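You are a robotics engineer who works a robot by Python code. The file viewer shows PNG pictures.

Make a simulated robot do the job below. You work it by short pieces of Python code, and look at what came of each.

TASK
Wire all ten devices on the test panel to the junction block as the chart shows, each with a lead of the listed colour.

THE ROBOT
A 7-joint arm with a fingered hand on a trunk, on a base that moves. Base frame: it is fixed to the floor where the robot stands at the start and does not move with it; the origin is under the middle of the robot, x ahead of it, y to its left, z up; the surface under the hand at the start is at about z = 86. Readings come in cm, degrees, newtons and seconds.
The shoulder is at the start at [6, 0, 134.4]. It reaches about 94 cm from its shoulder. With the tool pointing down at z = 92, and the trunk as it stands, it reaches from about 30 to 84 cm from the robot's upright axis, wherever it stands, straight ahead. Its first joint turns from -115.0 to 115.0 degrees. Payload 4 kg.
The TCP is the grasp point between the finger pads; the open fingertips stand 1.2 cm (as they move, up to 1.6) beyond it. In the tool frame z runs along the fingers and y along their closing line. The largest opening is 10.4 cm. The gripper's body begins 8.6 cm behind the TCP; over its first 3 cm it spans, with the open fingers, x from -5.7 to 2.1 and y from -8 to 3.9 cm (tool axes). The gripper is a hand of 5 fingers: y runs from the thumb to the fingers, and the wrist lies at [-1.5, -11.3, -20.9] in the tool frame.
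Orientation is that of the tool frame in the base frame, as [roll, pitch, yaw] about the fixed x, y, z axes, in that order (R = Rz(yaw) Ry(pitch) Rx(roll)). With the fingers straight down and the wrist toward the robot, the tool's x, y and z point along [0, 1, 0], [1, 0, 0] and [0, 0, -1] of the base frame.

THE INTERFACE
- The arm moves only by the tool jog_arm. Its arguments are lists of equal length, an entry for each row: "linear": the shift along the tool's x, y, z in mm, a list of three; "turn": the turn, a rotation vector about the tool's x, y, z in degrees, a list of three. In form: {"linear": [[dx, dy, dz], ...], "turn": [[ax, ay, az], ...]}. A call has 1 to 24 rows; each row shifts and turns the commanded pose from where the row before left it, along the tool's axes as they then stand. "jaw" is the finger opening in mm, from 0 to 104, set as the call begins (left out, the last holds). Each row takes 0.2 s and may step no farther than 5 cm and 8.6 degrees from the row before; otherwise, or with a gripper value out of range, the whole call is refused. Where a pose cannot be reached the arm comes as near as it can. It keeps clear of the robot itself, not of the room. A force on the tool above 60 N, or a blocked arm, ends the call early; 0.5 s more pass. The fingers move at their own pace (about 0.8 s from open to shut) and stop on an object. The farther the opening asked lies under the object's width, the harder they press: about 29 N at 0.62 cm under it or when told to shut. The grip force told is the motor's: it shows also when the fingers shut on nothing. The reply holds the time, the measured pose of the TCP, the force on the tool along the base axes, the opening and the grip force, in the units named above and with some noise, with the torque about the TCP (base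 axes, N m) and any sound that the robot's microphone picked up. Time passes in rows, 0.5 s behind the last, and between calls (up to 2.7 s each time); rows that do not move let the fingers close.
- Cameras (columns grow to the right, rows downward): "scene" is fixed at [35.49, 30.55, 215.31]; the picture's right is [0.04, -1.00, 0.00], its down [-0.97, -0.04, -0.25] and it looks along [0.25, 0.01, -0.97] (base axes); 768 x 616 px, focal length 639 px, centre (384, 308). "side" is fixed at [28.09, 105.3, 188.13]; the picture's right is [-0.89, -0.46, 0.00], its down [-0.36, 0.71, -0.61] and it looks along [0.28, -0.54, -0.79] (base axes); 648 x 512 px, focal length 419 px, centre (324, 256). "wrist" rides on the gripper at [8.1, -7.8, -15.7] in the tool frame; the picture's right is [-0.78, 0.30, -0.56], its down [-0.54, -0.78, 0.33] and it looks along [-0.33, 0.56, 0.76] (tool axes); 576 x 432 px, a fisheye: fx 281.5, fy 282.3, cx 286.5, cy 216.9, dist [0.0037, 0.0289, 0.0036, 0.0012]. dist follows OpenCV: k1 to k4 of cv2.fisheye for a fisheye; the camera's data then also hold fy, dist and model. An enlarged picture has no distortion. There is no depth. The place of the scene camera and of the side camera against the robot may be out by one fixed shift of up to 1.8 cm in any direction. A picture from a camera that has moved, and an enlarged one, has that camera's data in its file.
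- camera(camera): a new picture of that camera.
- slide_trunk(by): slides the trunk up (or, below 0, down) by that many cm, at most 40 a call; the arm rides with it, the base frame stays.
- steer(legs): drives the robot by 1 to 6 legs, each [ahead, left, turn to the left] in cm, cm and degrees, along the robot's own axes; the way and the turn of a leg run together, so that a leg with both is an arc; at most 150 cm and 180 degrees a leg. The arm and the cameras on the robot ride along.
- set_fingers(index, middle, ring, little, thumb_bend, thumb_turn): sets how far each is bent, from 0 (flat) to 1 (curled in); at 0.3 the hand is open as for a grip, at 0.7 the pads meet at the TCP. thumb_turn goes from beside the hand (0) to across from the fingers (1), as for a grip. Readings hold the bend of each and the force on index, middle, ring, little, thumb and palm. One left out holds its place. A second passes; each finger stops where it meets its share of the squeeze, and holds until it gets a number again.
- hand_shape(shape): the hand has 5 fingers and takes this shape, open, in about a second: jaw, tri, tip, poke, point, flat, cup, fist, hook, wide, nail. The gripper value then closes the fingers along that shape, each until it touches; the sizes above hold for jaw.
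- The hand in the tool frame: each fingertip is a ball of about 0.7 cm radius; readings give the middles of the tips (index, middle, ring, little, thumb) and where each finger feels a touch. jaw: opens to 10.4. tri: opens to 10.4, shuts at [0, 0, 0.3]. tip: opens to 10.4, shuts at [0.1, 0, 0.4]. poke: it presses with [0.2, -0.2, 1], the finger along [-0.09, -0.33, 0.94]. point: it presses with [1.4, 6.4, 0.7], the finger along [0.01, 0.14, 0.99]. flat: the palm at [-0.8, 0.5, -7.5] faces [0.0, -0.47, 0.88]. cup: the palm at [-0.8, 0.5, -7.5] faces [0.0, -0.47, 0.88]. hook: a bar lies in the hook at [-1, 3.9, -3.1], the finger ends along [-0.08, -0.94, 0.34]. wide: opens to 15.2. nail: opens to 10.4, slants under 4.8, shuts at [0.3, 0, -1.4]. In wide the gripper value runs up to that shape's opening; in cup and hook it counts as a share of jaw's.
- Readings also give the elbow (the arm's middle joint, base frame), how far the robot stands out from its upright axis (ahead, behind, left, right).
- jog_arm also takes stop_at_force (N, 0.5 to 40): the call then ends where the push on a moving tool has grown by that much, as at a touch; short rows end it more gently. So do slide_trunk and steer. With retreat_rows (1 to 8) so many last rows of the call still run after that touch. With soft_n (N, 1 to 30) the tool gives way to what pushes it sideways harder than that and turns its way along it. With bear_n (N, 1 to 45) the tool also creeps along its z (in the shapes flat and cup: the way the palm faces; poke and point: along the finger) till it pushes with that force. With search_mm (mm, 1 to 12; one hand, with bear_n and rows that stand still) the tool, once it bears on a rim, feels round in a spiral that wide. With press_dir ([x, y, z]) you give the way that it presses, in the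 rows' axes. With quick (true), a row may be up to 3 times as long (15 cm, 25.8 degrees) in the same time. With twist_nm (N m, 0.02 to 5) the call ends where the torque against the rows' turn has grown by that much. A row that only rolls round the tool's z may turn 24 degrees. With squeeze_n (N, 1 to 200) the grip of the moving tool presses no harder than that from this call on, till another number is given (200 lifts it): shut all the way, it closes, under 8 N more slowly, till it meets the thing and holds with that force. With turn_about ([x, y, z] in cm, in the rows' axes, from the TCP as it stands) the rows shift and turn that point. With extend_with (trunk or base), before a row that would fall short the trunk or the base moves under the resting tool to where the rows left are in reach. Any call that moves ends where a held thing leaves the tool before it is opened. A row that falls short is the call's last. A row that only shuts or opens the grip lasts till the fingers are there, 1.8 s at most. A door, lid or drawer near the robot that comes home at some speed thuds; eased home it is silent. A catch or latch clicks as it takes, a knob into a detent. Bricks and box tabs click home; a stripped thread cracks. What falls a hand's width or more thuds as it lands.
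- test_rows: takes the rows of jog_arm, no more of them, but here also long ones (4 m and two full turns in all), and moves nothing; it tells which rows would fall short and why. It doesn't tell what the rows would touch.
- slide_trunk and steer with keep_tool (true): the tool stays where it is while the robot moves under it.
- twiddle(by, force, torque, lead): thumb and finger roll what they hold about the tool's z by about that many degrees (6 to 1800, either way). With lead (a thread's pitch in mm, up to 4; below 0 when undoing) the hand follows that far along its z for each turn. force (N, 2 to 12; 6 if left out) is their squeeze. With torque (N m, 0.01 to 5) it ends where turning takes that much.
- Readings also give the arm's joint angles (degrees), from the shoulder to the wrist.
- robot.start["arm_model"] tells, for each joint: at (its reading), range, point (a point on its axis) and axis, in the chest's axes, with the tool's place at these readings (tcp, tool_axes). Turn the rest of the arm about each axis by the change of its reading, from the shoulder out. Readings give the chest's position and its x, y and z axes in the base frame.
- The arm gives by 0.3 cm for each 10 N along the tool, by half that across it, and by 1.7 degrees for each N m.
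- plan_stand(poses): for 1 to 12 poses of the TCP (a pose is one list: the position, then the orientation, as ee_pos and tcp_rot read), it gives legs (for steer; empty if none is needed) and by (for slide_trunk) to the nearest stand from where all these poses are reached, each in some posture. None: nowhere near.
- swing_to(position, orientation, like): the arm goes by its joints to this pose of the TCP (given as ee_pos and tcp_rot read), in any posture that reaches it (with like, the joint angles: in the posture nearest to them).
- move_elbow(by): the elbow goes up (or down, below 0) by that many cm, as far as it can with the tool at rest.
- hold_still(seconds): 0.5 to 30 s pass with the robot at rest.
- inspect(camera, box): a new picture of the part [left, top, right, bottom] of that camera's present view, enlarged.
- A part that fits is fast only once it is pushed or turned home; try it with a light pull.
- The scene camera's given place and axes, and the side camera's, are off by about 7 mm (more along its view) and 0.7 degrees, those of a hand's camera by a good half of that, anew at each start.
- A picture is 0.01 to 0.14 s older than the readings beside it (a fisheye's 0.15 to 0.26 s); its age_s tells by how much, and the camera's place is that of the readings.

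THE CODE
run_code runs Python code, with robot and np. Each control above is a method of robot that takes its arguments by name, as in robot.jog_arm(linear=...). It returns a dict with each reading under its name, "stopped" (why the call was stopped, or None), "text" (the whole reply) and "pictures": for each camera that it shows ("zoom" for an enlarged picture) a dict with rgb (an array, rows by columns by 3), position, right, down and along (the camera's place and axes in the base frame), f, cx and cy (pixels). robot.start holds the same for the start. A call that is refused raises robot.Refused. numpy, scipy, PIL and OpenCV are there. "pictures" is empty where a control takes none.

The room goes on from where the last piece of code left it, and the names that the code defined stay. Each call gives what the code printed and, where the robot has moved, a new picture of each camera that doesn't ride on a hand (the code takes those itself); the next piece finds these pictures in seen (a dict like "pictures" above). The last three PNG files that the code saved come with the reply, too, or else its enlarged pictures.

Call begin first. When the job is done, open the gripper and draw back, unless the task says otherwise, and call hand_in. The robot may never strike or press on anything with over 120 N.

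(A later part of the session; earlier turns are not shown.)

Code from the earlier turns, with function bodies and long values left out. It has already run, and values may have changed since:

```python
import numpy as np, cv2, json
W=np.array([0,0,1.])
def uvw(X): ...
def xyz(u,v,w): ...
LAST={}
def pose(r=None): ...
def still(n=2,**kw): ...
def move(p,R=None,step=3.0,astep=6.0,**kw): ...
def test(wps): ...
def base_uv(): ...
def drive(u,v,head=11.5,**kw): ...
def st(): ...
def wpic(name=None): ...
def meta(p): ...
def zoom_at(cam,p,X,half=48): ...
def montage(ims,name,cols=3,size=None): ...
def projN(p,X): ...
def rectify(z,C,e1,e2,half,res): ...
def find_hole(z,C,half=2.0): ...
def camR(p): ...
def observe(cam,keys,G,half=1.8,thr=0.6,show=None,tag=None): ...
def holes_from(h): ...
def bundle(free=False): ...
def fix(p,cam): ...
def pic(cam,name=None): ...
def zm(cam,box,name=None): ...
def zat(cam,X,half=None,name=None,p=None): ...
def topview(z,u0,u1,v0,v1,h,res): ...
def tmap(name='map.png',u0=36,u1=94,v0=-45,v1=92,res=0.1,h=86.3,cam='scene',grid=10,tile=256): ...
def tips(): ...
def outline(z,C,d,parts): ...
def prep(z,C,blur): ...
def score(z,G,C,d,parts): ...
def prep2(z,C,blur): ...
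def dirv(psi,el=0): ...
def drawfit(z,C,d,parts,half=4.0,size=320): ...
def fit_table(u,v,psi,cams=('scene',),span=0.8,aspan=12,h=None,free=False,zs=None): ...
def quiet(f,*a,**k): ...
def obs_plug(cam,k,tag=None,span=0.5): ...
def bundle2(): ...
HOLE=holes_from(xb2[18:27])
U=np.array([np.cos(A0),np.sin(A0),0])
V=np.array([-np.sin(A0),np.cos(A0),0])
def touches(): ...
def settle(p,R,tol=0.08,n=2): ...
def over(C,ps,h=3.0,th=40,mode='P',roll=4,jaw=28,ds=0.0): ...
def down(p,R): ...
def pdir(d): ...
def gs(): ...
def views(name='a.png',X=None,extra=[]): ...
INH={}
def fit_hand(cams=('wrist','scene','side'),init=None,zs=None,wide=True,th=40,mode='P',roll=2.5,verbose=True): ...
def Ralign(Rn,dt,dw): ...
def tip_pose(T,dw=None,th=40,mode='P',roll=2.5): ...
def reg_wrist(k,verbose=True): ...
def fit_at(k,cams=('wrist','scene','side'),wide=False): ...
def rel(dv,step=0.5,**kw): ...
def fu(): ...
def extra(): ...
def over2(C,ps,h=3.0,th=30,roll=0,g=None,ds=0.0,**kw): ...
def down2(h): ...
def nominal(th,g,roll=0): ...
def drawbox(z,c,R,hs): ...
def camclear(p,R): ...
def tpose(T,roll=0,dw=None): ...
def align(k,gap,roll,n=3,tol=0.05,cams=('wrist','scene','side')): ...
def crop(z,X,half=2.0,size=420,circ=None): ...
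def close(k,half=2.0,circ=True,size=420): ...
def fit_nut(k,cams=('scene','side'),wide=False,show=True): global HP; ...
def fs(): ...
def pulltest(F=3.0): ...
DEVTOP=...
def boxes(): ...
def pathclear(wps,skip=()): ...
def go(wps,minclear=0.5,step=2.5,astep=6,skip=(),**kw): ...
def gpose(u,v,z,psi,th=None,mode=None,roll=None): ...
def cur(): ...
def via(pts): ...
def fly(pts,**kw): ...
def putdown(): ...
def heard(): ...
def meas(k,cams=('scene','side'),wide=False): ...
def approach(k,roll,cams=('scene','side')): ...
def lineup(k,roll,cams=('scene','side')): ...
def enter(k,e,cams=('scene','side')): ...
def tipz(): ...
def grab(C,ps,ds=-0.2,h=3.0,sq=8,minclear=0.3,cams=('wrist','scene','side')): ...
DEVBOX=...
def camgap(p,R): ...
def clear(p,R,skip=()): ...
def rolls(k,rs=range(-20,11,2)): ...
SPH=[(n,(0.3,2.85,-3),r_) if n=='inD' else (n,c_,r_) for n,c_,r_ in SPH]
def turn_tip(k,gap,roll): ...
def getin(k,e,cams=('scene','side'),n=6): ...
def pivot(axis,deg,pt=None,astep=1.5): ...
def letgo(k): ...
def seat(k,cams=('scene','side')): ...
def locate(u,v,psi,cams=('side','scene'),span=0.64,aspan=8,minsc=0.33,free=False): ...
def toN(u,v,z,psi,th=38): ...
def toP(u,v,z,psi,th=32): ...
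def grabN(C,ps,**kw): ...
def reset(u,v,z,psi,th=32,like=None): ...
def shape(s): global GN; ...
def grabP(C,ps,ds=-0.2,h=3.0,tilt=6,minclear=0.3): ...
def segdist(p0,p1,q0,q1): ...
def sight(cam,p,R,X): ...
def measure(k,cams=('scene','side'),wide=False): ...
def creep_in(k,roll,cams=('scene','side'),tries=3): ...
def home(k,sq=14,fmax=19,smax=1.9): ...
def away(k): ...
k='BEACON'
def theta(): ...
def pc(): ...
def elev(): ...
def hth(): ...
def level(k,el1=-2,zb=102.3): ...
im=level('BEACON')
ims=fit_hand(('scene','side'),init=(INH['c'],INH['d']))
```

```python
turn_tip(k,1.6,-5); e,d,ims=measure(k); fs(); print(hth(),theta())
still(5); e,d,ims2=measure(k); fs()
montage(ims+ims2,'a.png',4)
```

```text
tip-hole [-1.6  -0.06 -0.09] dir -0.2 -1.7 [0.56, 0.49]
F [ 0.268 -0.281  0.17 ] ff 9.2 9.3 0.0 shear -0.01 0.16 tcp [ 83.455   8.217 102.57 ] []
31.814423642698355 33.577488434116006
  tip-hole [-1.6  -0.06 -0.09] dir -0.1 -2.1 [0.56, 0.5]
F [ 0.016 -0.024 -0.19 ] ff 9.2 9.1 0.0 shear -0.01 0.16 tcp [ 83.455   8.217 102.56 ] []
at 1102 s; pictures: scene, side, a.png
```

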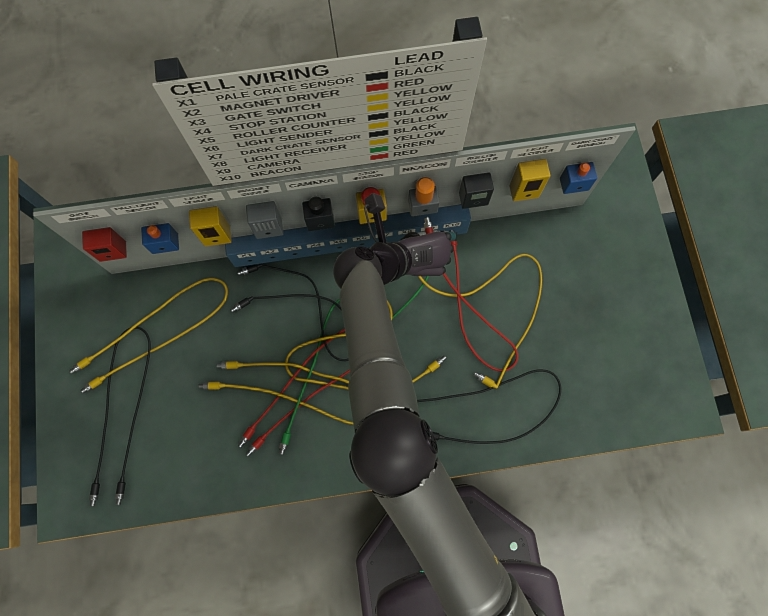

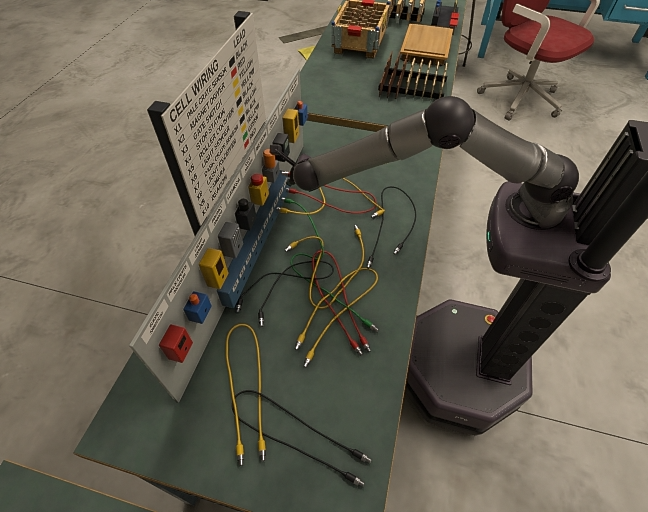

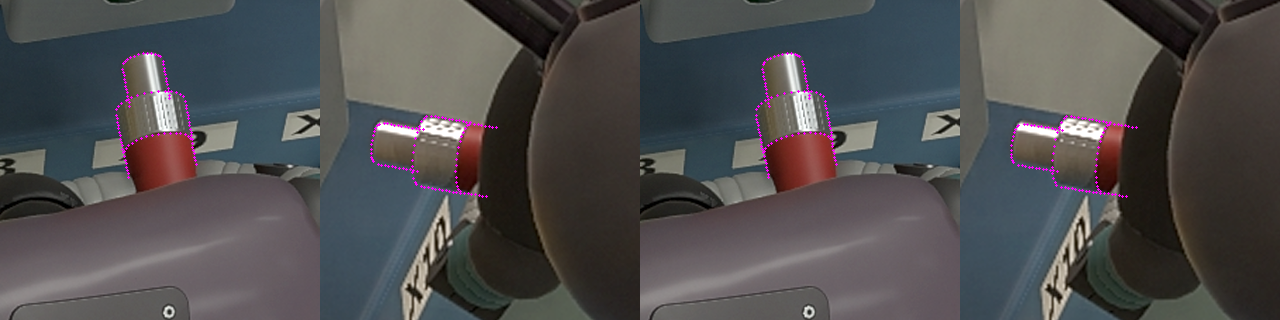

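```python
def creep2(k,cams=('scene','side'),aim=(0,0),depth=0.25):
    e,d,ims=measure(k,cams); A=np.array([0,aim[0],aim[1]]); e=e-A
    p,R=pose(); cg=camgap(p+U*(0.45-e[0]),R)
    if cg[0]<0.15: raise RuntimeError(f'camera would touch {cg}')
    for gap in (0.9,0.55,0.3,0.15):
        if -e[0]<gap+0.06: continue
        gain=1.0 if np.hypot(e[1],e[2])>0.12 else 0.8
        rel(U*(-gap-e[0])-(V*e[1]+W*e[2])*gain,step=0.12); still(2); e,d,ims=measure(k,cams); e=e-A
        if abs(d[1])>12: raise RuntimeError('plug pitched')
    for j in range(2):
        if np.hypot(e[1],e[2])<0.07: break
        rel(-(V*e[1]+W*e[2])*0.8); still(2); e,d,ims=measure(k,cams); e=e-A
    rel(U*(depth-e[0])-(V*e[1]+W*e[2])*0.6,step=0.06); still(4); f=fu(); print(' F',f.round(1),end=' ')
    e,b,ims=fit_nut(k,cams); return e,b,f,ims
e,b,f,ims=creep2(k)
montage(ims+close(k,size=320),'a.png',5)
```

```text
tip-hole [-1.6  -0.07 -0.1 ] dir -0.0 -2.0 [0.56, 0.49]
  tip-hole [-0.84  0.03  0.04] dir 0.5 -1.6 [0.62, 0.48]
  tip-hole [-0.63  0.04  0.21] dir 0.5 -0.1 [0.62, 0.46]
  tip-hole [-0.34  0.02 -0.03] dir -0.3 -2.3 [0.62, 0.51]
  tip-hole [-0.07  0.   -0.2 ] dir -0.1 -2.0 [0.61, 0.53]
  tip-hole [-0.08 -0.06 -0.11] dir 0.4 -2.5 [0.62, 0.5]
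  tip-hole [-0.08 -0.06  0.01] dir -0.4 -2.3 [0.62, 0.49]
 F [-1.9 -0.8 -1.1] tip-hole [ 0.224 -0.012 -0.168] body [-0.021  0.249] dir 0.2 -7.5 -7.5 [0.66, 0.51]
at 1113 s; pictures: scene, side, a.png
```

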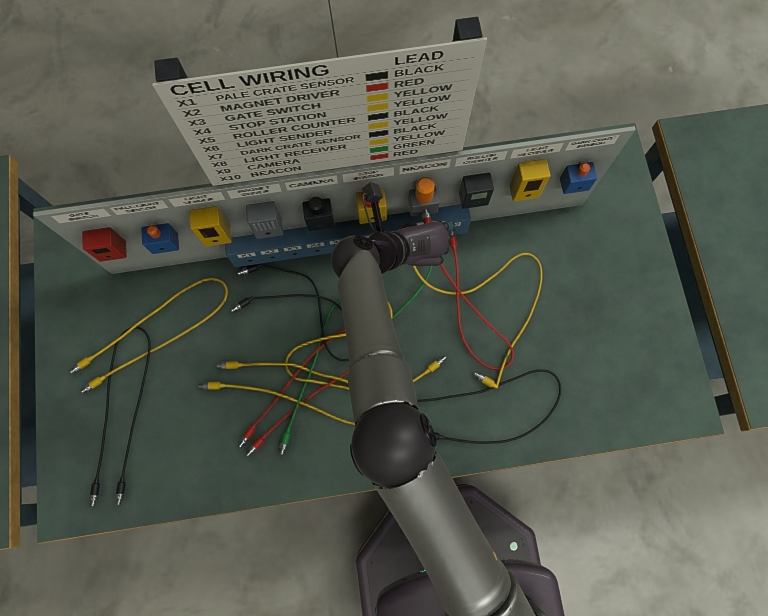

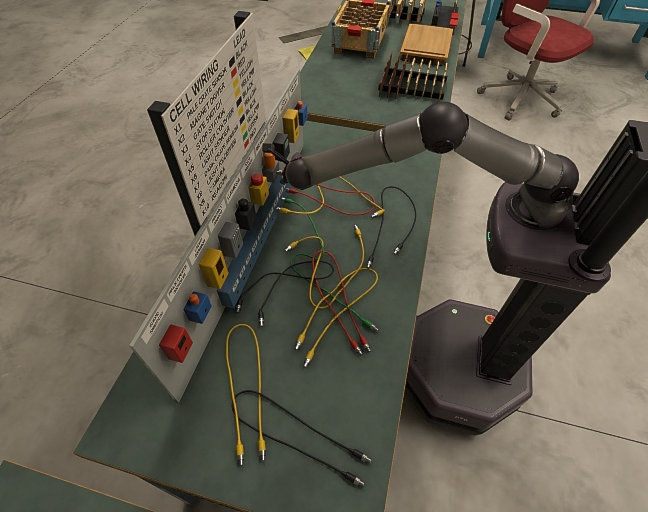

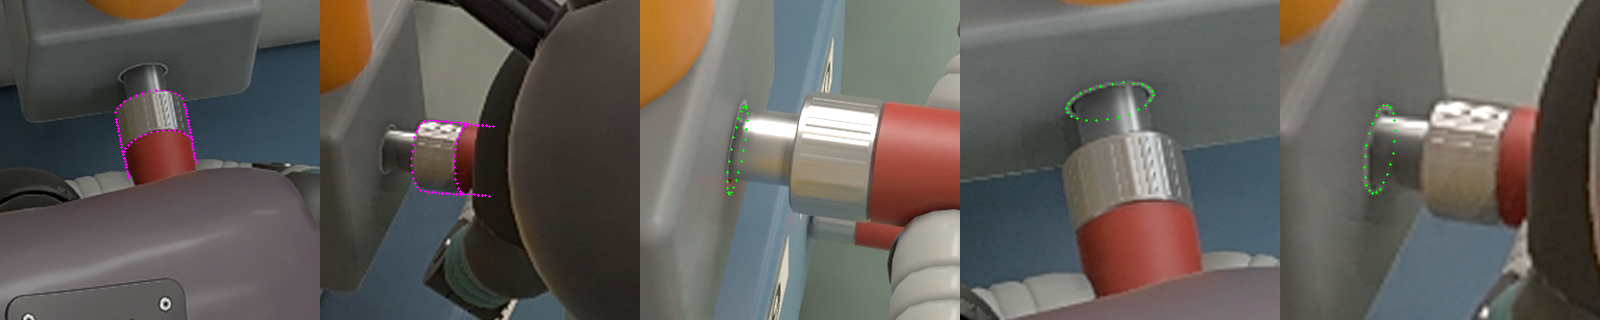

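```python
def settle(k,e,b,cams=('scene','side'),to=0.38):
    for i in range(3):
        rel(U*np.clip(to-e[0],0,0.15)-(V*b[1]+W*b[2])*0.7,step=0.06); still(4); f=fu(); print(' F',f.round(1),end=' ')
        e,b,ims=fit_nut(k,cams)
        if e[0]>to-0.08 and np.hypot(b[1],b[2])<0.14: break
        if f[0]<-5: break
    return e,b,f,ims
e,b,f,ims=settle(k,e,b)
if e[0]>0.28:
    sn=home(k,sq=15); print(sn)
montage(ims+close(k,size=320),'a.png',5)
```

```text
F [-3.1 -0.6 -0.9] tip-hole [ 0.257 -0.011 -0.172] body [-0.042  0.154] dir 0.6 -5.9 -5.9 [0.66, 0.52]
 F [-4.3 -1.1 -0.5] tip-hole [ 0.417 -0.013 -0.203] body [0.006 0.055] dir -0.3 -4.6 -4.7 [0.66, 0.53]
  push -6.1/-0.6/-0.4 -8.2/-1.2/-1.1 -6.6/-0.8/-3.2 -7.8/-1.1/-5.0
F [-7.816 -1.09  -4.98 ] ff 12.8 12.0 0.1 shear 0.11 0.02 tcp [ 85.966   8.307 102.17 ] []
False
at 1123 s; pictures: scene, side, a.png
```

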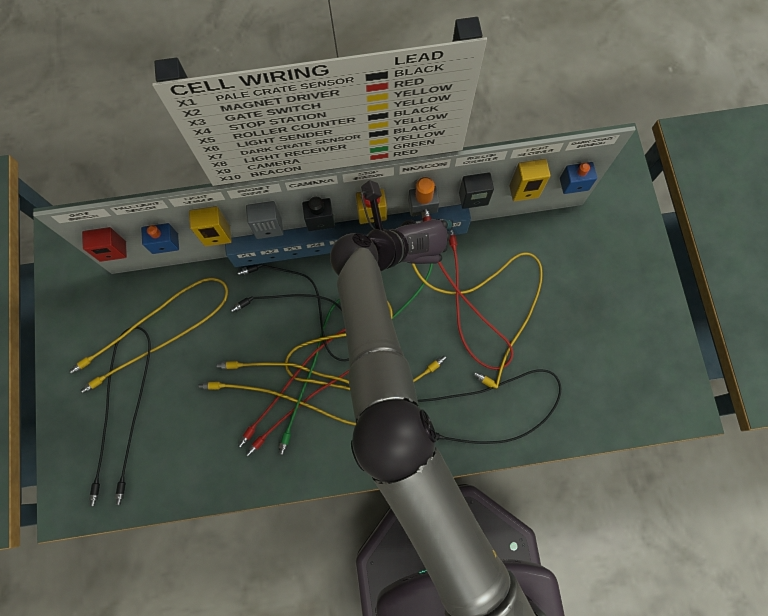

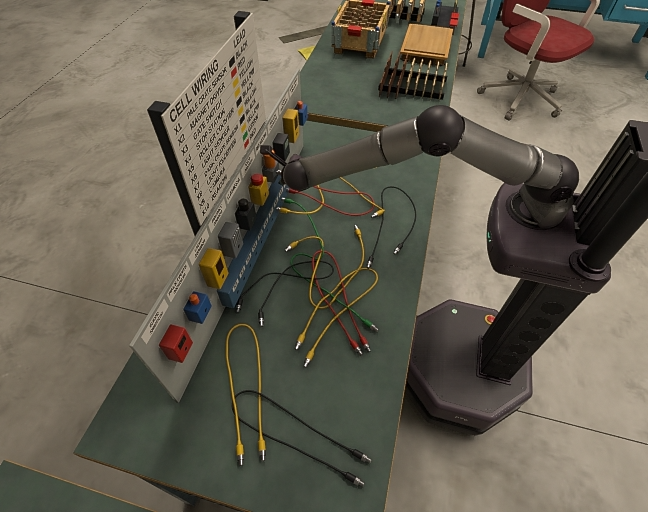

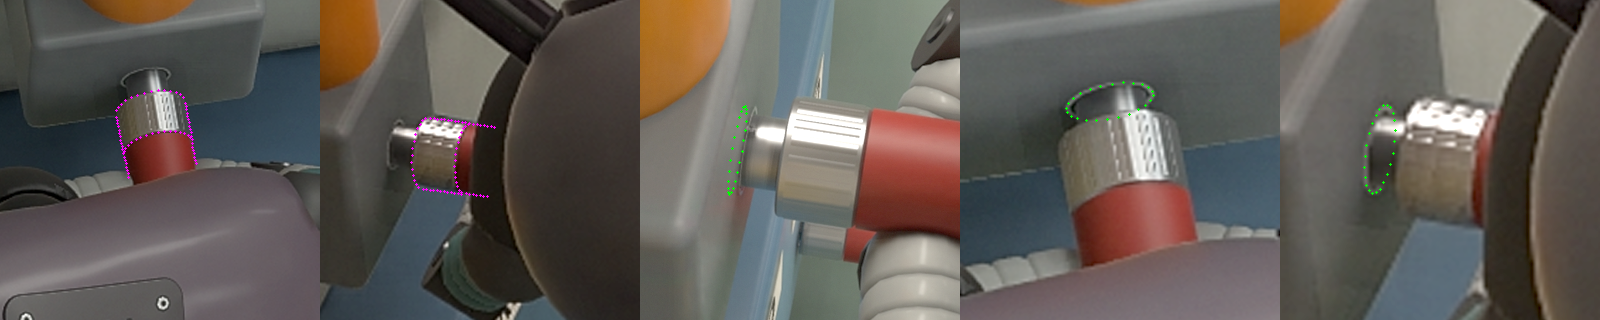

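```python
def home(k,sq=15,fmax=19,smax=1.9):
    still(4,jaw=0,squeeze_n=sq); s=0; log=[]; snap=False; f=fu(); lat=np.zeros(2)
    while s<smax:
        p,R=pose()
        if camgap(p+U*0.15,R)[0]<0.15 or max(tips()[[0,4],0])>86.55: print('  no room left'); break
        c=np.clip(np.sign(f[1:])*np.maximum(np.abs(f[1:])-0.8,0)*0.04,-0.15,0.15); lat+=c
        du=0.15 if np.hypot(f[1],f[2])<3.5 else 0.05
        r=rel(U*du+V*c[0]+W*c[1],step=0.05); h=heard(); st_=r['stopped']; still(3); h+=heard(); s+=du; f=fu()
        log.append('%.1f/%.1f/%.1f'%tuple(f))
        if h: print('  ',h,'at %.2f'%s)
        if any('snap' in x for x in h): snap=True; break
        if st_ or f[0]<-fmax or np.hypot(f[1],f[2])>7 or np.abs(lat).max()>0.6: break
    print('  push',' '.join(log),'lat',lat.round(2)); fs(); return snap
sn=home(k,smax=1.4); print(sn)
e,b,ims=fit_nut(k)
montage(ims+close(k,size=320),'a.png',5)
```

```text
push -7.4/-0.3/-5.9 -6.2/-1.3/-6.9 lat [ 0.  -0.3]
F [-6.217 -1.26  -6.93 ] ff 11.7 10.0 0.0 shear 0.23 -0.06 tcp [ 85.917   8.317 101.75 ] []
False
tip-hole [ 0.864 -0.103 -0.735] body [-0.137 -0.682] dir 0.6 -1.0 -1.0 [0.68, 0.26]
at 1127 s; pictures: scene, side, a.png
```

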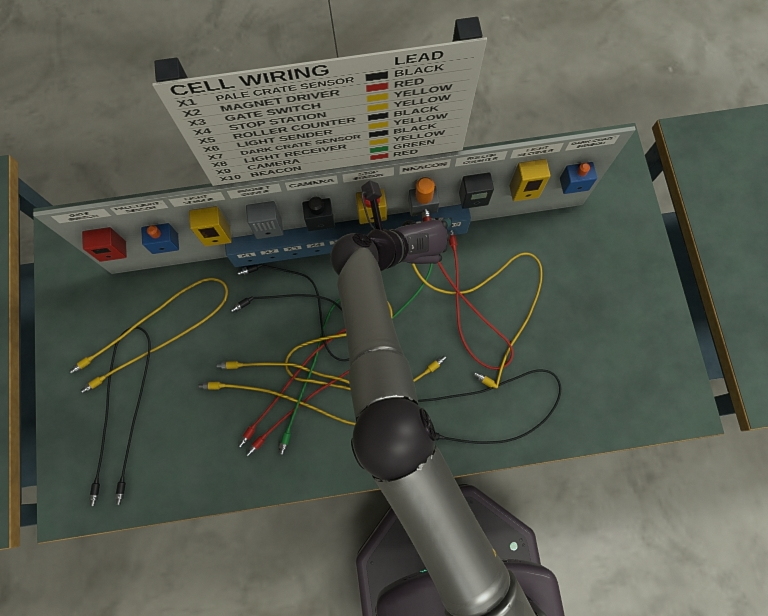

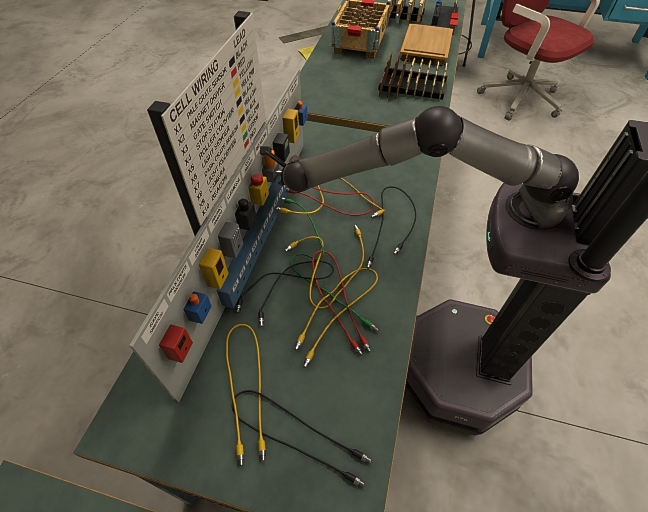

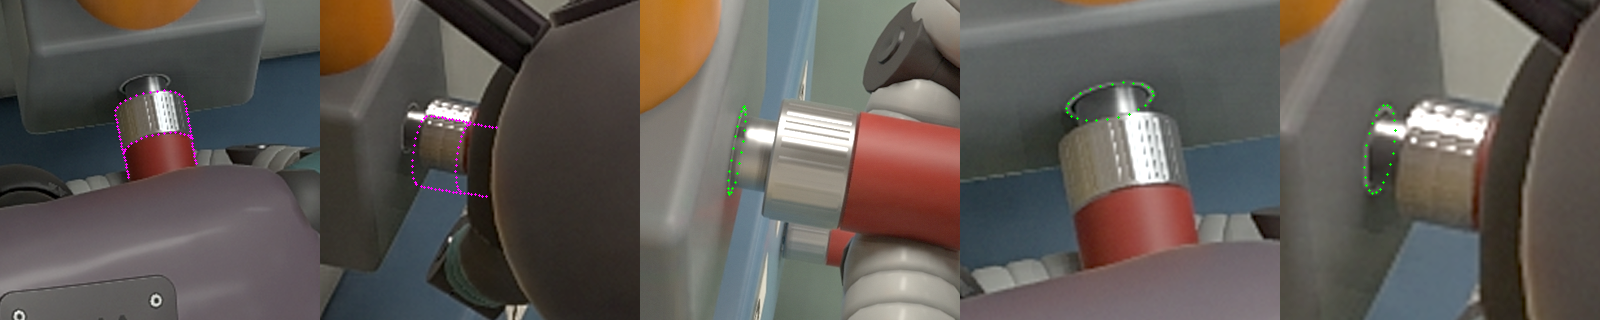

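```python
print(tips()[[0,4]].round(2),uvw(HOLE[k]),touches())
still(4,jaw=0,squeeze_n=5); fs()
for i in range(4):
    rel(W*0.18-U*0.1,step=0.06); still(3); t=tips(); print(t[[0,4]].round(2).tolist(),'gap %.2f'%np.linalg.norm(t[0]-t[4]),fu().round(1),LAST['finger forces'])
montage(close(k,half=3.5,size=400)+seat(k),'a.png',5)
```

```text
[[ 85.53   8.06 103.09]
 [ 85.3    9.37 103.16]] [ 87.774   8.764 104.073] ['touch: [[0.59, 0.29, -1.46], -, -, -, [0.32, -0.51, -1.82]]']
F [-6.149 -1.08  -5.94 ] ff 6.6 6.0 0.0 shear 0.22 0.05 tcp [ 85.961   8.43  101.85 ] []
[[85.63, 8.01, 103.2], [85.37, 9.31, 103.2]] gap 1.33 [-4.3 -0.8 -6.4] [7.9, 0.0, 0.0, 0.0, 5.8, 0.0]
[[85.44, 8.07, 103.21], [85.23, 9.38, 103.14]] gap 1.33 [-2.9  0.1 -7.8] [8.8, 0.0, 0.0, 0.0, 6.3, 0.0]
[[85.5, 8.02, 103.5], [85.28, 9.34, 103.43]] gap 1.33 [-2.5 -0.3 -9.7] [10.7, 0.0, 0.0, 0.0, 7.0, 0.1]
[[85.77, 7.96, 103.61], [85.37, 9.37, 103.63]] gap 1.47 [ -2.5  -0.9 -12.5] [11.9, 0.0, 0.1, 0.1, 7.5, 0.0]
  seat BEACON gap 0.38 score 0.25
at 1135 s; pictures: scene, side, a.png
```

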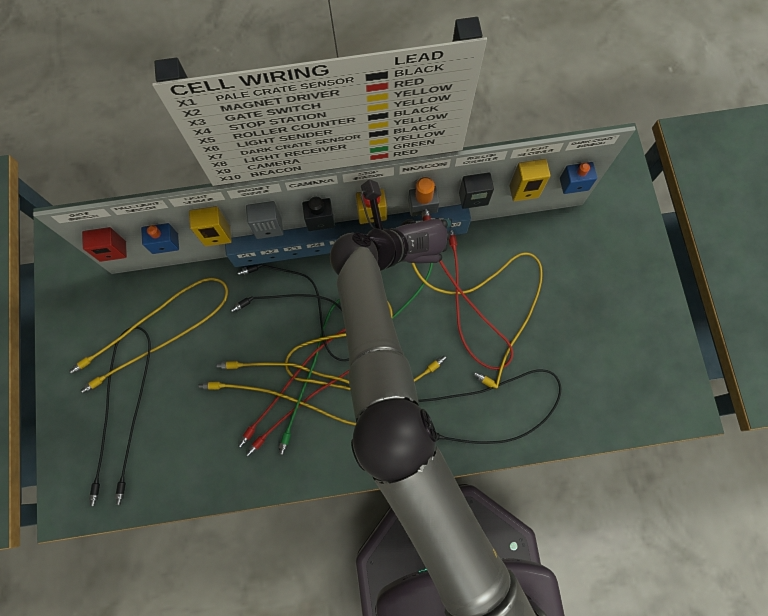

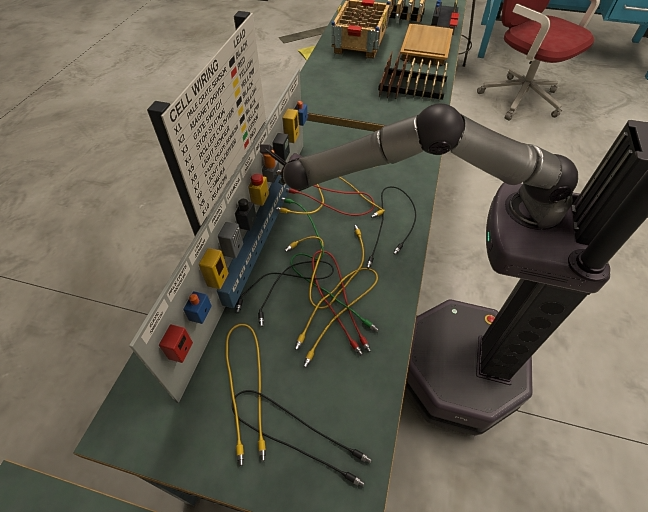

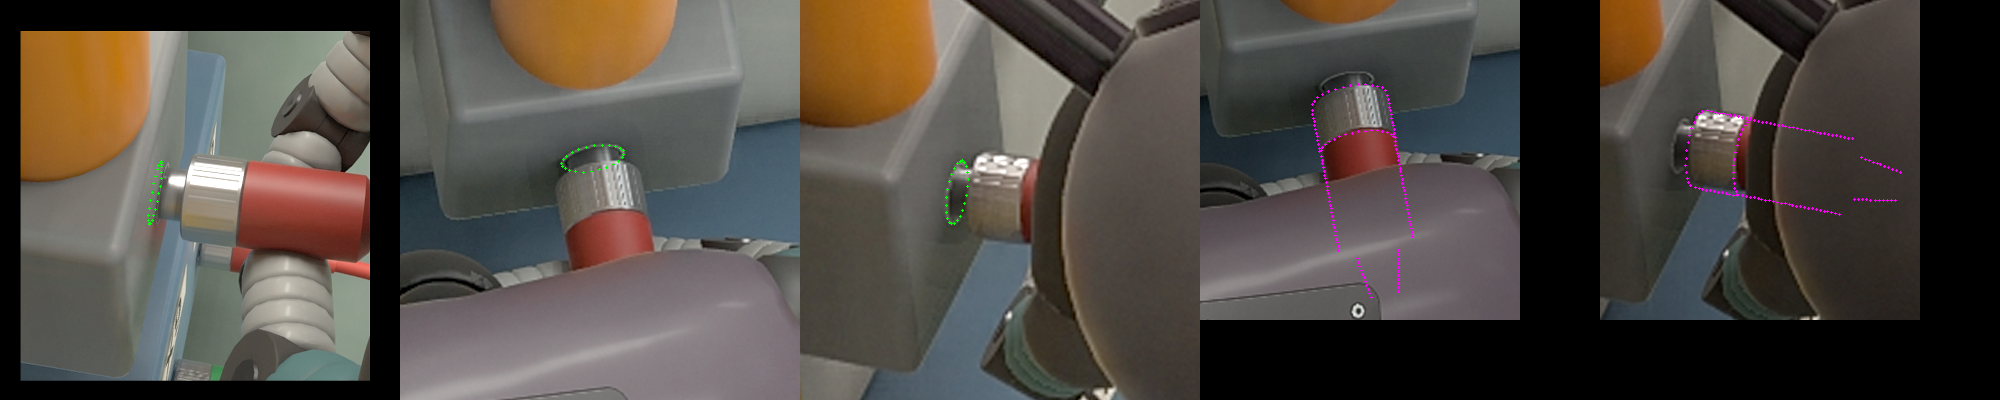

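```python
rel(-W*0.9,step=0.15); still(2); fs()
still(4,jaw=22,squeeze_n=8); fs()
def tipm(): t=tips(); return (t[0]+t[4])/2
def tip_to(X,**kw):
    d=np.array(X)-tipm(); return rel(U*d[0]+V*d[1]+W*d[2],**kw)
h=uvw(HOLE[k])
tip_to([83.65,h[1],tipm()[2]],step=0.3,stop_at_force=3); tip_to([83.65,h[1],h[2]-0.15],step=0.3,stop_at_force=3); still(2); print(tips()[[0,4]].round(2)); fs()
ims=seat(k)
montage(close(k,half=4.5,size=400)+ims,'a.png',5)
```

```text
F [-3.526 -0.206 -4.78 ] ff 6.9 5.5 0.0 shear 0.31 0.03 tcp [ 85.962   8.236 101.99 ] []
F [-5.089  2.346  0.96 ] ff 0.1 0.0 8.3 shear -0.54 0.20 tcp [ 85.98    8.569 102.58 ] []
STOPPED: stopped in row 4: the force on the tool changed by as much as was aske
[[ 83.34   6.97 103.98]
 [ 83.77  10.74 103.68]]
F [ 0.266 -0.096  0.27 ] ff 0.0 0.0 0.1 shear -0.43 0.30 tcp [ 84.11    8.612 102.44 ] []
  seat BEACON gap 0.62 score 0.29
at 1144 s; pictures: scene, side, a.png
```

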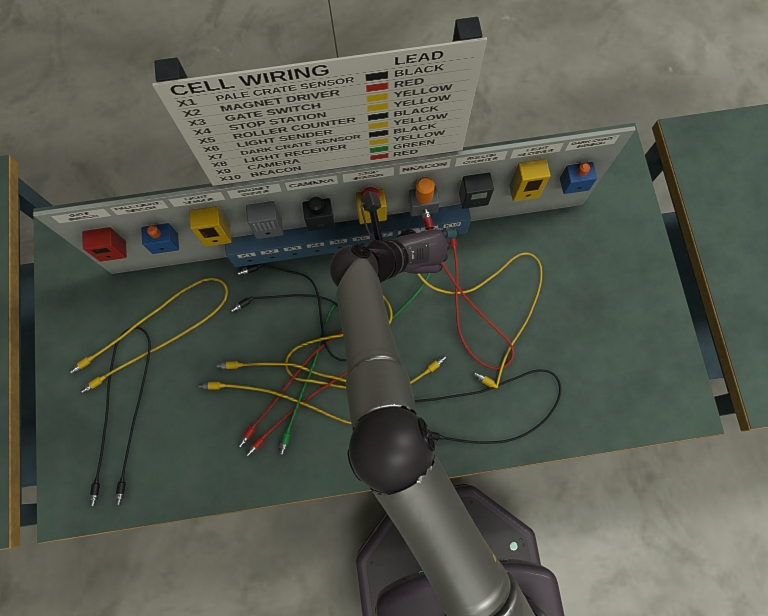

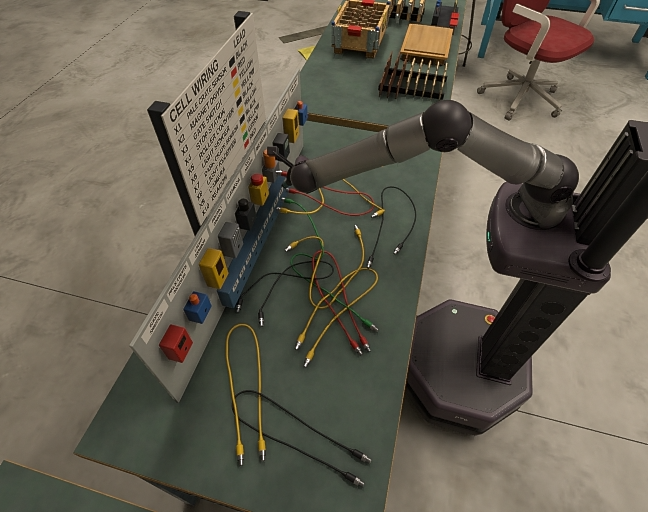

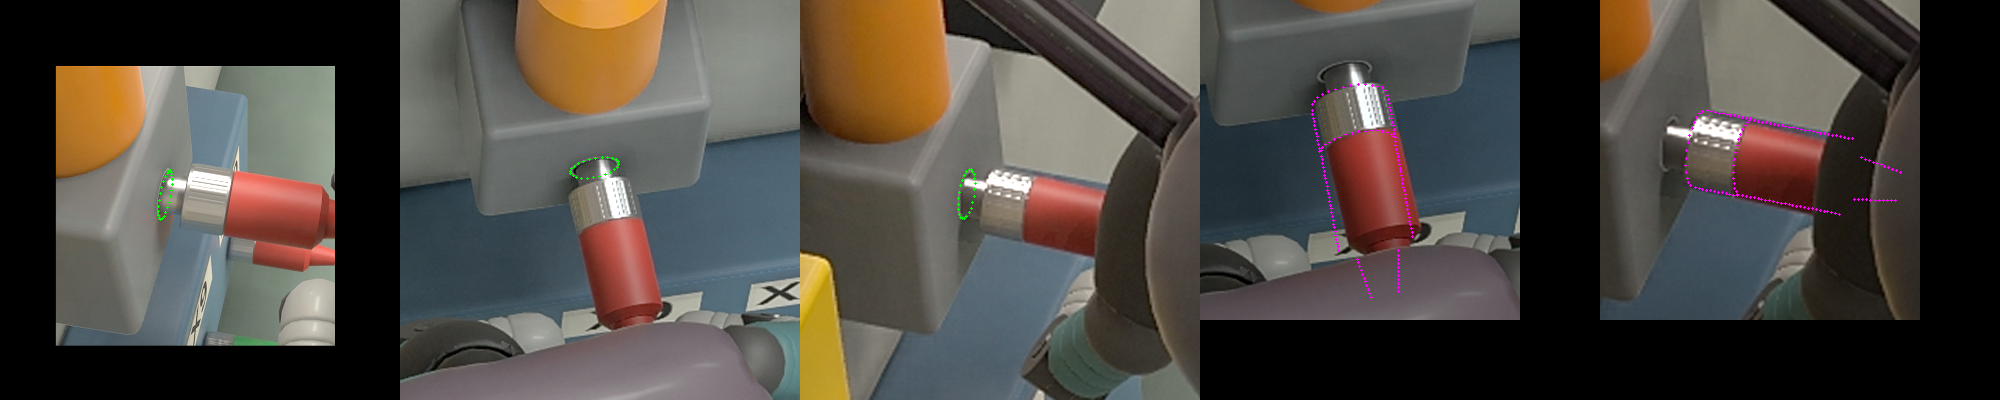

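```python
tip_to([83.42,h[1]-0.1,103.85],step=0.2); still(2)
still(6,jaw=0,squeeze_n=8); fs(); t=tips(); print(t[[0,4]].round(2),'gap %.2f'%np.linalg.norm(t[0]-t[4]),touches())
ims=seat(k)
w=zat('wrist',HOLE[k]-U*3.5,half=60)['rgb']
montage([cv2.resize(w,(426,320))]+ims,'a.png',3)
```

```text
F [-2.096 -0.647  0.06 ] ff 7.5 2.9 0.0 shear 0.06 0.04 tcp [ 83.774   8.375 102.32 ] []
[[ 83.38   8.07 103.76]
 [ 83.32   9.52 103.72]] gap 1.45 ['touch: [[0.92, 0.08, -0.92], -, -, -, [0.78, -0.61, -0.97]]']
  seat BEACON gap 0.52 score 0.32
at 1148 s; pictures: scene, side, a.png
```

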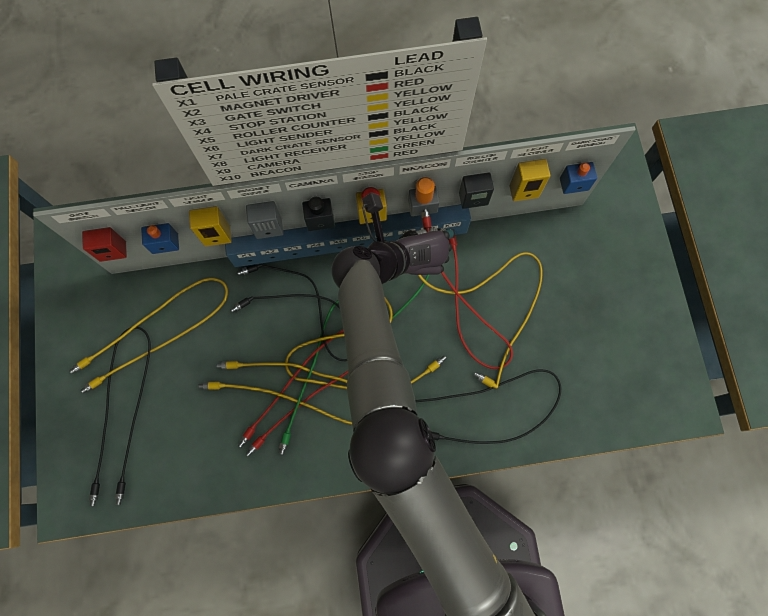

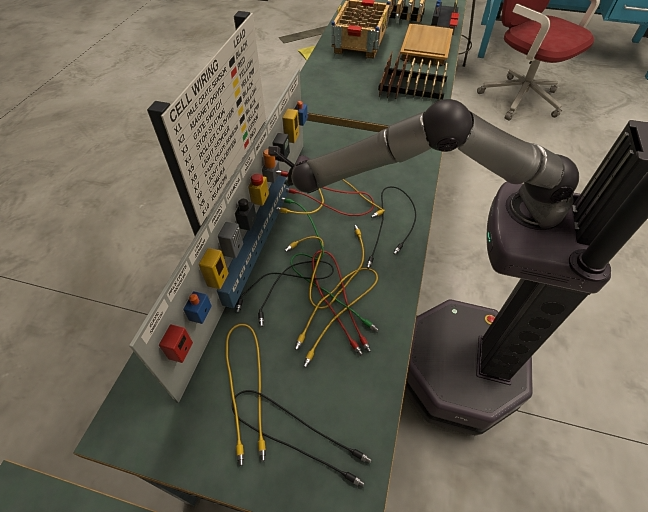

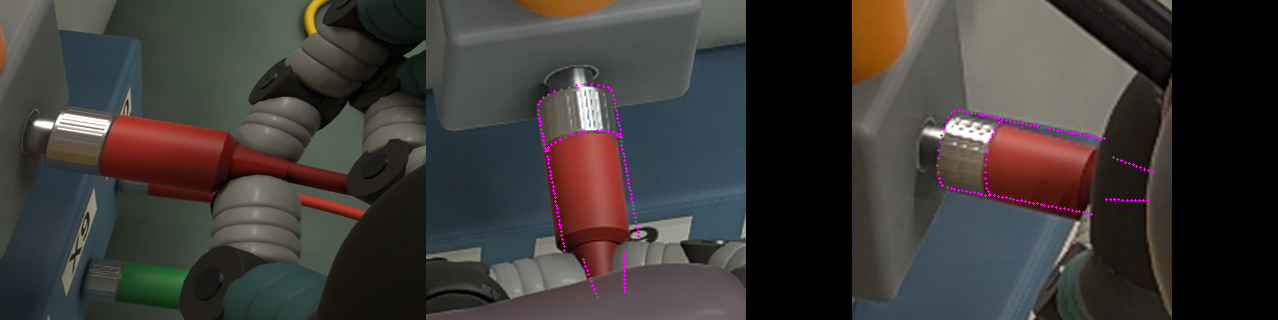

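```python
def gap(): t=np.array(LAST['fingertips']); return np.linalg.norm(t[0]-t[4])
def home(k,sq=13,fmax=21,smax=1.9,lift=0.0,flat=5):
    still(4,jaw=0,squeeze_n=sq); s=0; log=[]; snap=False; g0=gap()
    while s<smax:
        p,R=pose()
        if camgap(p+U*0.15,R)[0]<0.15 or max(tips()[[0,4],0])>86.55: print('  no room left'); break
        dz=min(lift,0.05); lift-=dz
        r=rel(U*0.15+W*dz,step=0.055); h=heard(); st_=r['stopped']; still(2); h+=heard(); s+=0.15; f=fu()
        log.append('%.1f/%.1f/%.1f'%tuple(f)+'(%.2f)'%gap())
        if h: print('  ',h,'at %.2f'%s)
        if any('snap' in x for x in h): snap=True; break
        if st_ or f[0]<-fmax or np.hypot(f[1],f[2])>flat or gap()<g0-0.35: break
    print('  push',' '.join(log)); fs(); return snap
sn=home(k,sq=12,lift=0.2); print(sn)
ims=seat(k)
w=zat('wrist',HOLE[k]-U*3,half=60)['rgb']
montage([cv2.resize(w,(426,320))]+ims,'a.png',3)
```

```text
['heard: snap'] at 0.60
  push -8.1/-1.3/0.1(1.01) -10.9/-0.8/-0.4(1.01) -13.3/-1.3/-0.9(1.01) -9.3/-0.8/-1.2(1.01)
F [-9.32  -0.757 -1.25 ] ff 16.7 6.4 0.0 shear 0.14 -0.04 tcp [ 84.287   8.432 102.47 ] []
True
  seat BEACON gap 0.02 score 0.26
at 1154 s; pictures: scene, side, a.png
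```

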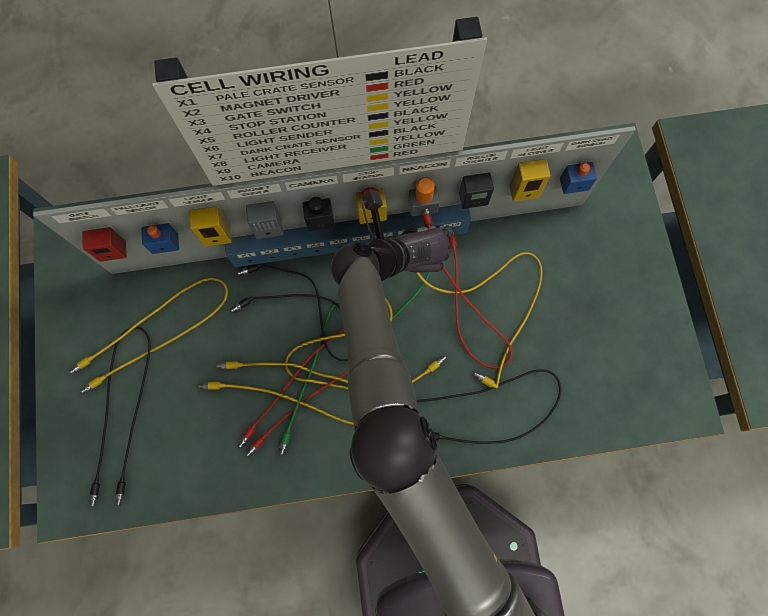

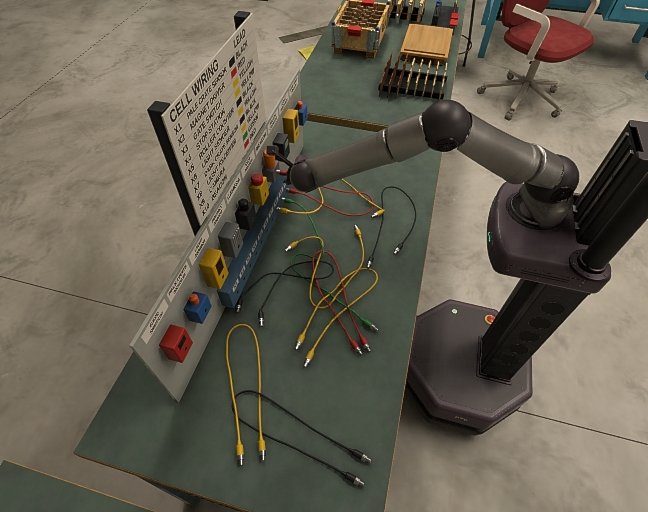

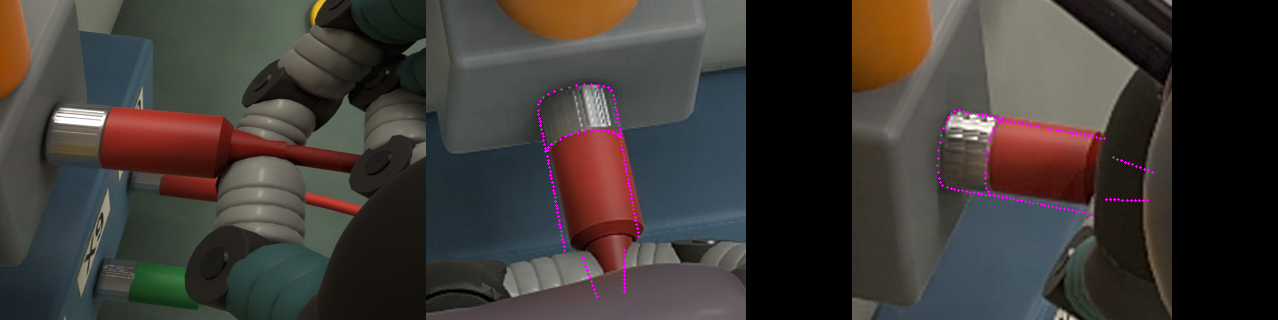

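```python
rel(-U*0.4,step=0.1); away(k)
ims=seat(k)
fly([(66,20,112,0),(52,34,108,60)],step=2.5)
raw=tmap('map.png',40,94,-40,40,0.07); st()
```

```text
seat BEACON gap 0.06 score 0.26
tcp [ 52.23   34.521 106.73 ] rot [179.7, -31.1, 72.0] q [-57.5, 15.5, -13.6, 132.4, 76.9, -25.6, 1.2] F [0.6, 0.1, -0.1] w 2.65 base (array([10.307,  9.867]), 11.4) elb [ 21.526  17.787 153.55 ]
at 1165 s; pictures: scene, side, map.png
```

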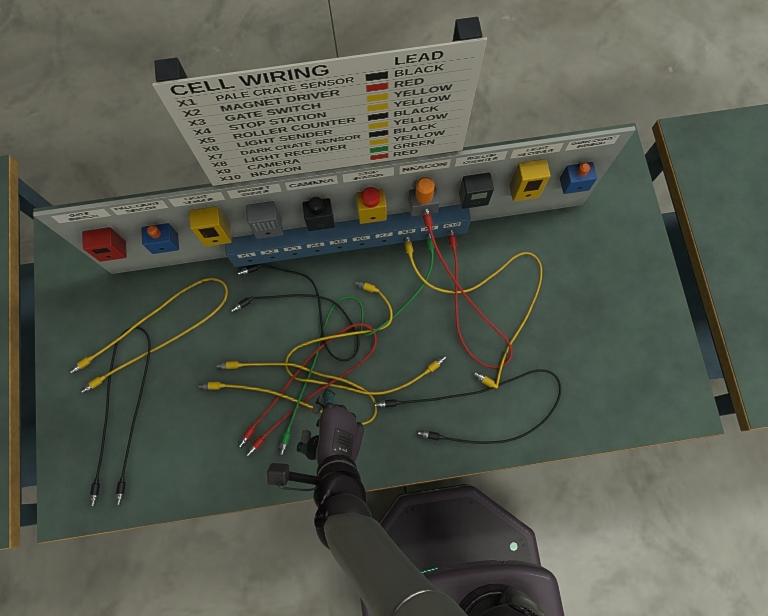

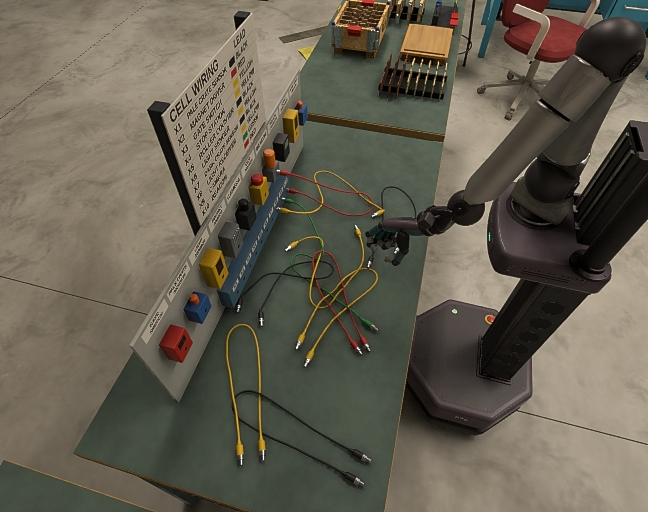

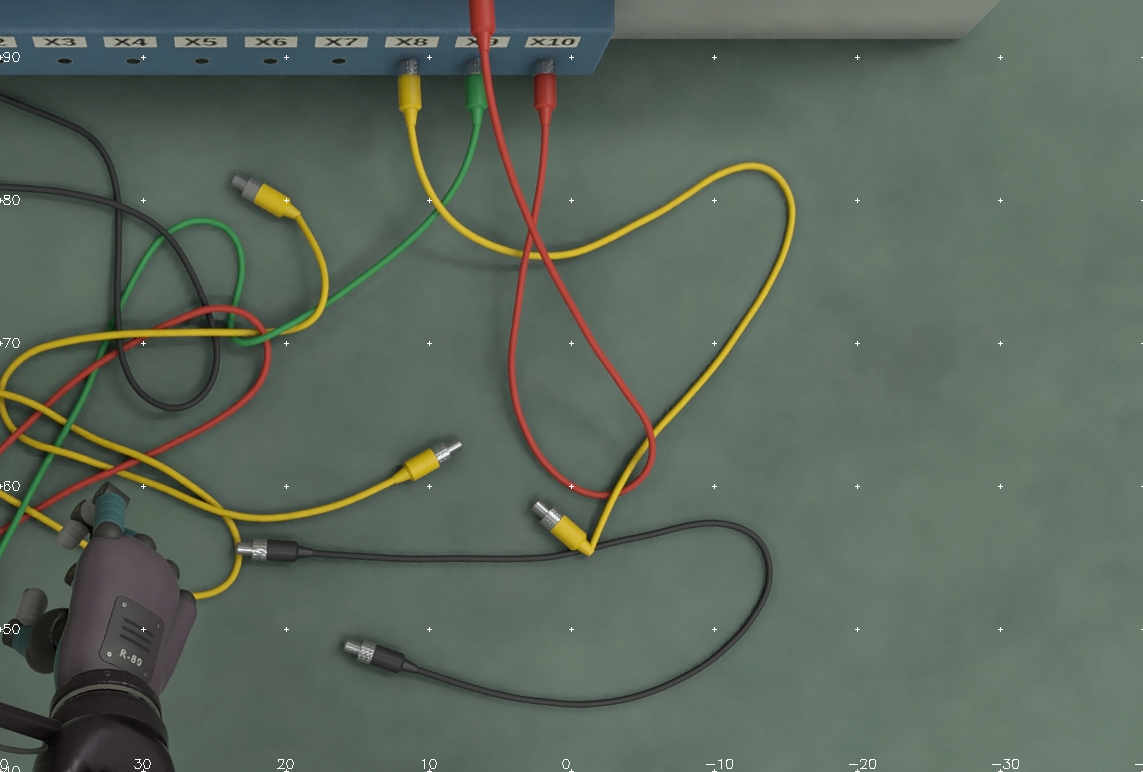

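```python
C,ps,ims0=locate(55.4,20.3,88)
c=uvw(C); still(3,jaw=21)
fly([(c[0],c[1],96,ps)],step=2); st()
ims=grabP(C,ps,tilt=0,ds=-0.3)
montage(ims0+ims,'a.png',5)
```

```text
plug [55.404 20.266 86.65 ] psi 86.5 el 0.0 score 0.53
tcp [55.396 20.727 94.67 ] rot [-179.9, -31.2, 98.1] q [0.9, 39.8, -0.2, 132.8, -36.9, -40.9, 51.4] F [0.0, 0.3, -0.2] w 2.06 base (array([10.307,  9.867]), 11.4) elb [ 38.738   9.25  146.56 ]
pressed z 86.82 86.91 [0.0, 0.0, 0.0, 0.0, 0.0, 0.1] 4 off [-0.14 -0.02]
closed z 86.89 86.84 gap 2.50 [4.7, 0.0, 0.0, 0.0, 4.8, 0.0]
lifted gap 2.42 [10.5, 0.0, 0.0, 0.0, 10.4, 0.0] [ 0.1 -0.1 -0.1]
plug axis above tips -0.32 psi 87.2 el 0.8 [0.64, 0.58, 0.65] theta 30.3
at 1182 s; pictures: scene, side, a.png
```

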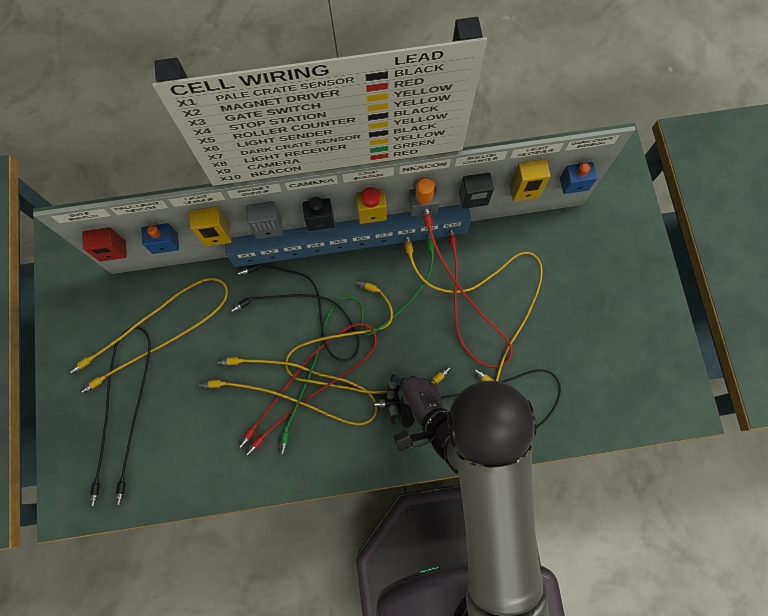

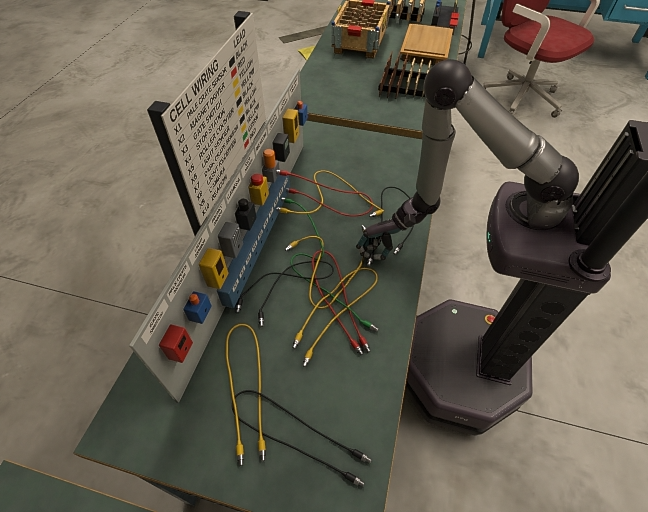

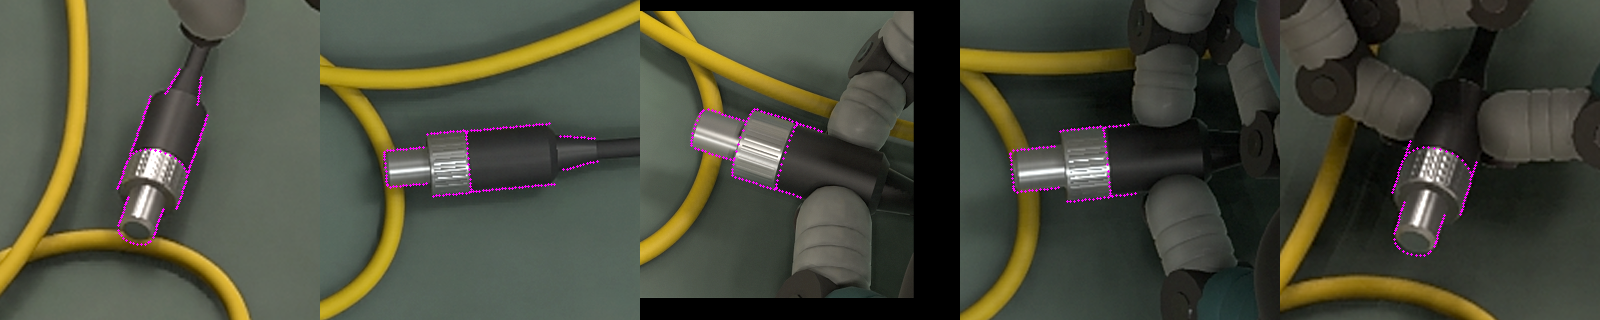

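```python
fly([(50,20,91,87),(48,17,94,85)],step=0.8); print(fu().round(1),LAST['finger forces'],gap())
fly([(50,8,101,65)],step=1.0); print(fu().round(1),LAST['finger forces'],gap()); st()
ims=fit_hand(('wrist',),init=(INH['c'],INH['d']),wide=False); print(theta())
montage(ims,'a.png',5)
```

```text
[ 0.7  0.1 -0.1] [10.5, 0.0, 0.0, 0.1, 10.3, 0.0] 2.415491668377269
[-0.3  0.4  0.1] [10.4, 0.0, 0.0, 0.0, 10.4, 0.0] 2.415491668377269
tcp [50.09   8.389 99.66 ] rot [-179.9, -30.8, 76.6] q [12.0, 24.7, -10.3, 146.7, -39.6, -41.8, 57.2] F [-0.4, 0.3, 0.1] w 0.8 base (array([10.307,  9.867]), 11.4) elb [ 30.617   6.794 151.32 ]
in hand c [ 0.43   0.158 -0.378] d [ 0.866 -0.01   0.5  ] tip [ 51.63   11.373 100.248] psi 65.5 el 0.8 [0.67]
30.03117244007081
at 1188 s; pictures: scene, side, a.png
```

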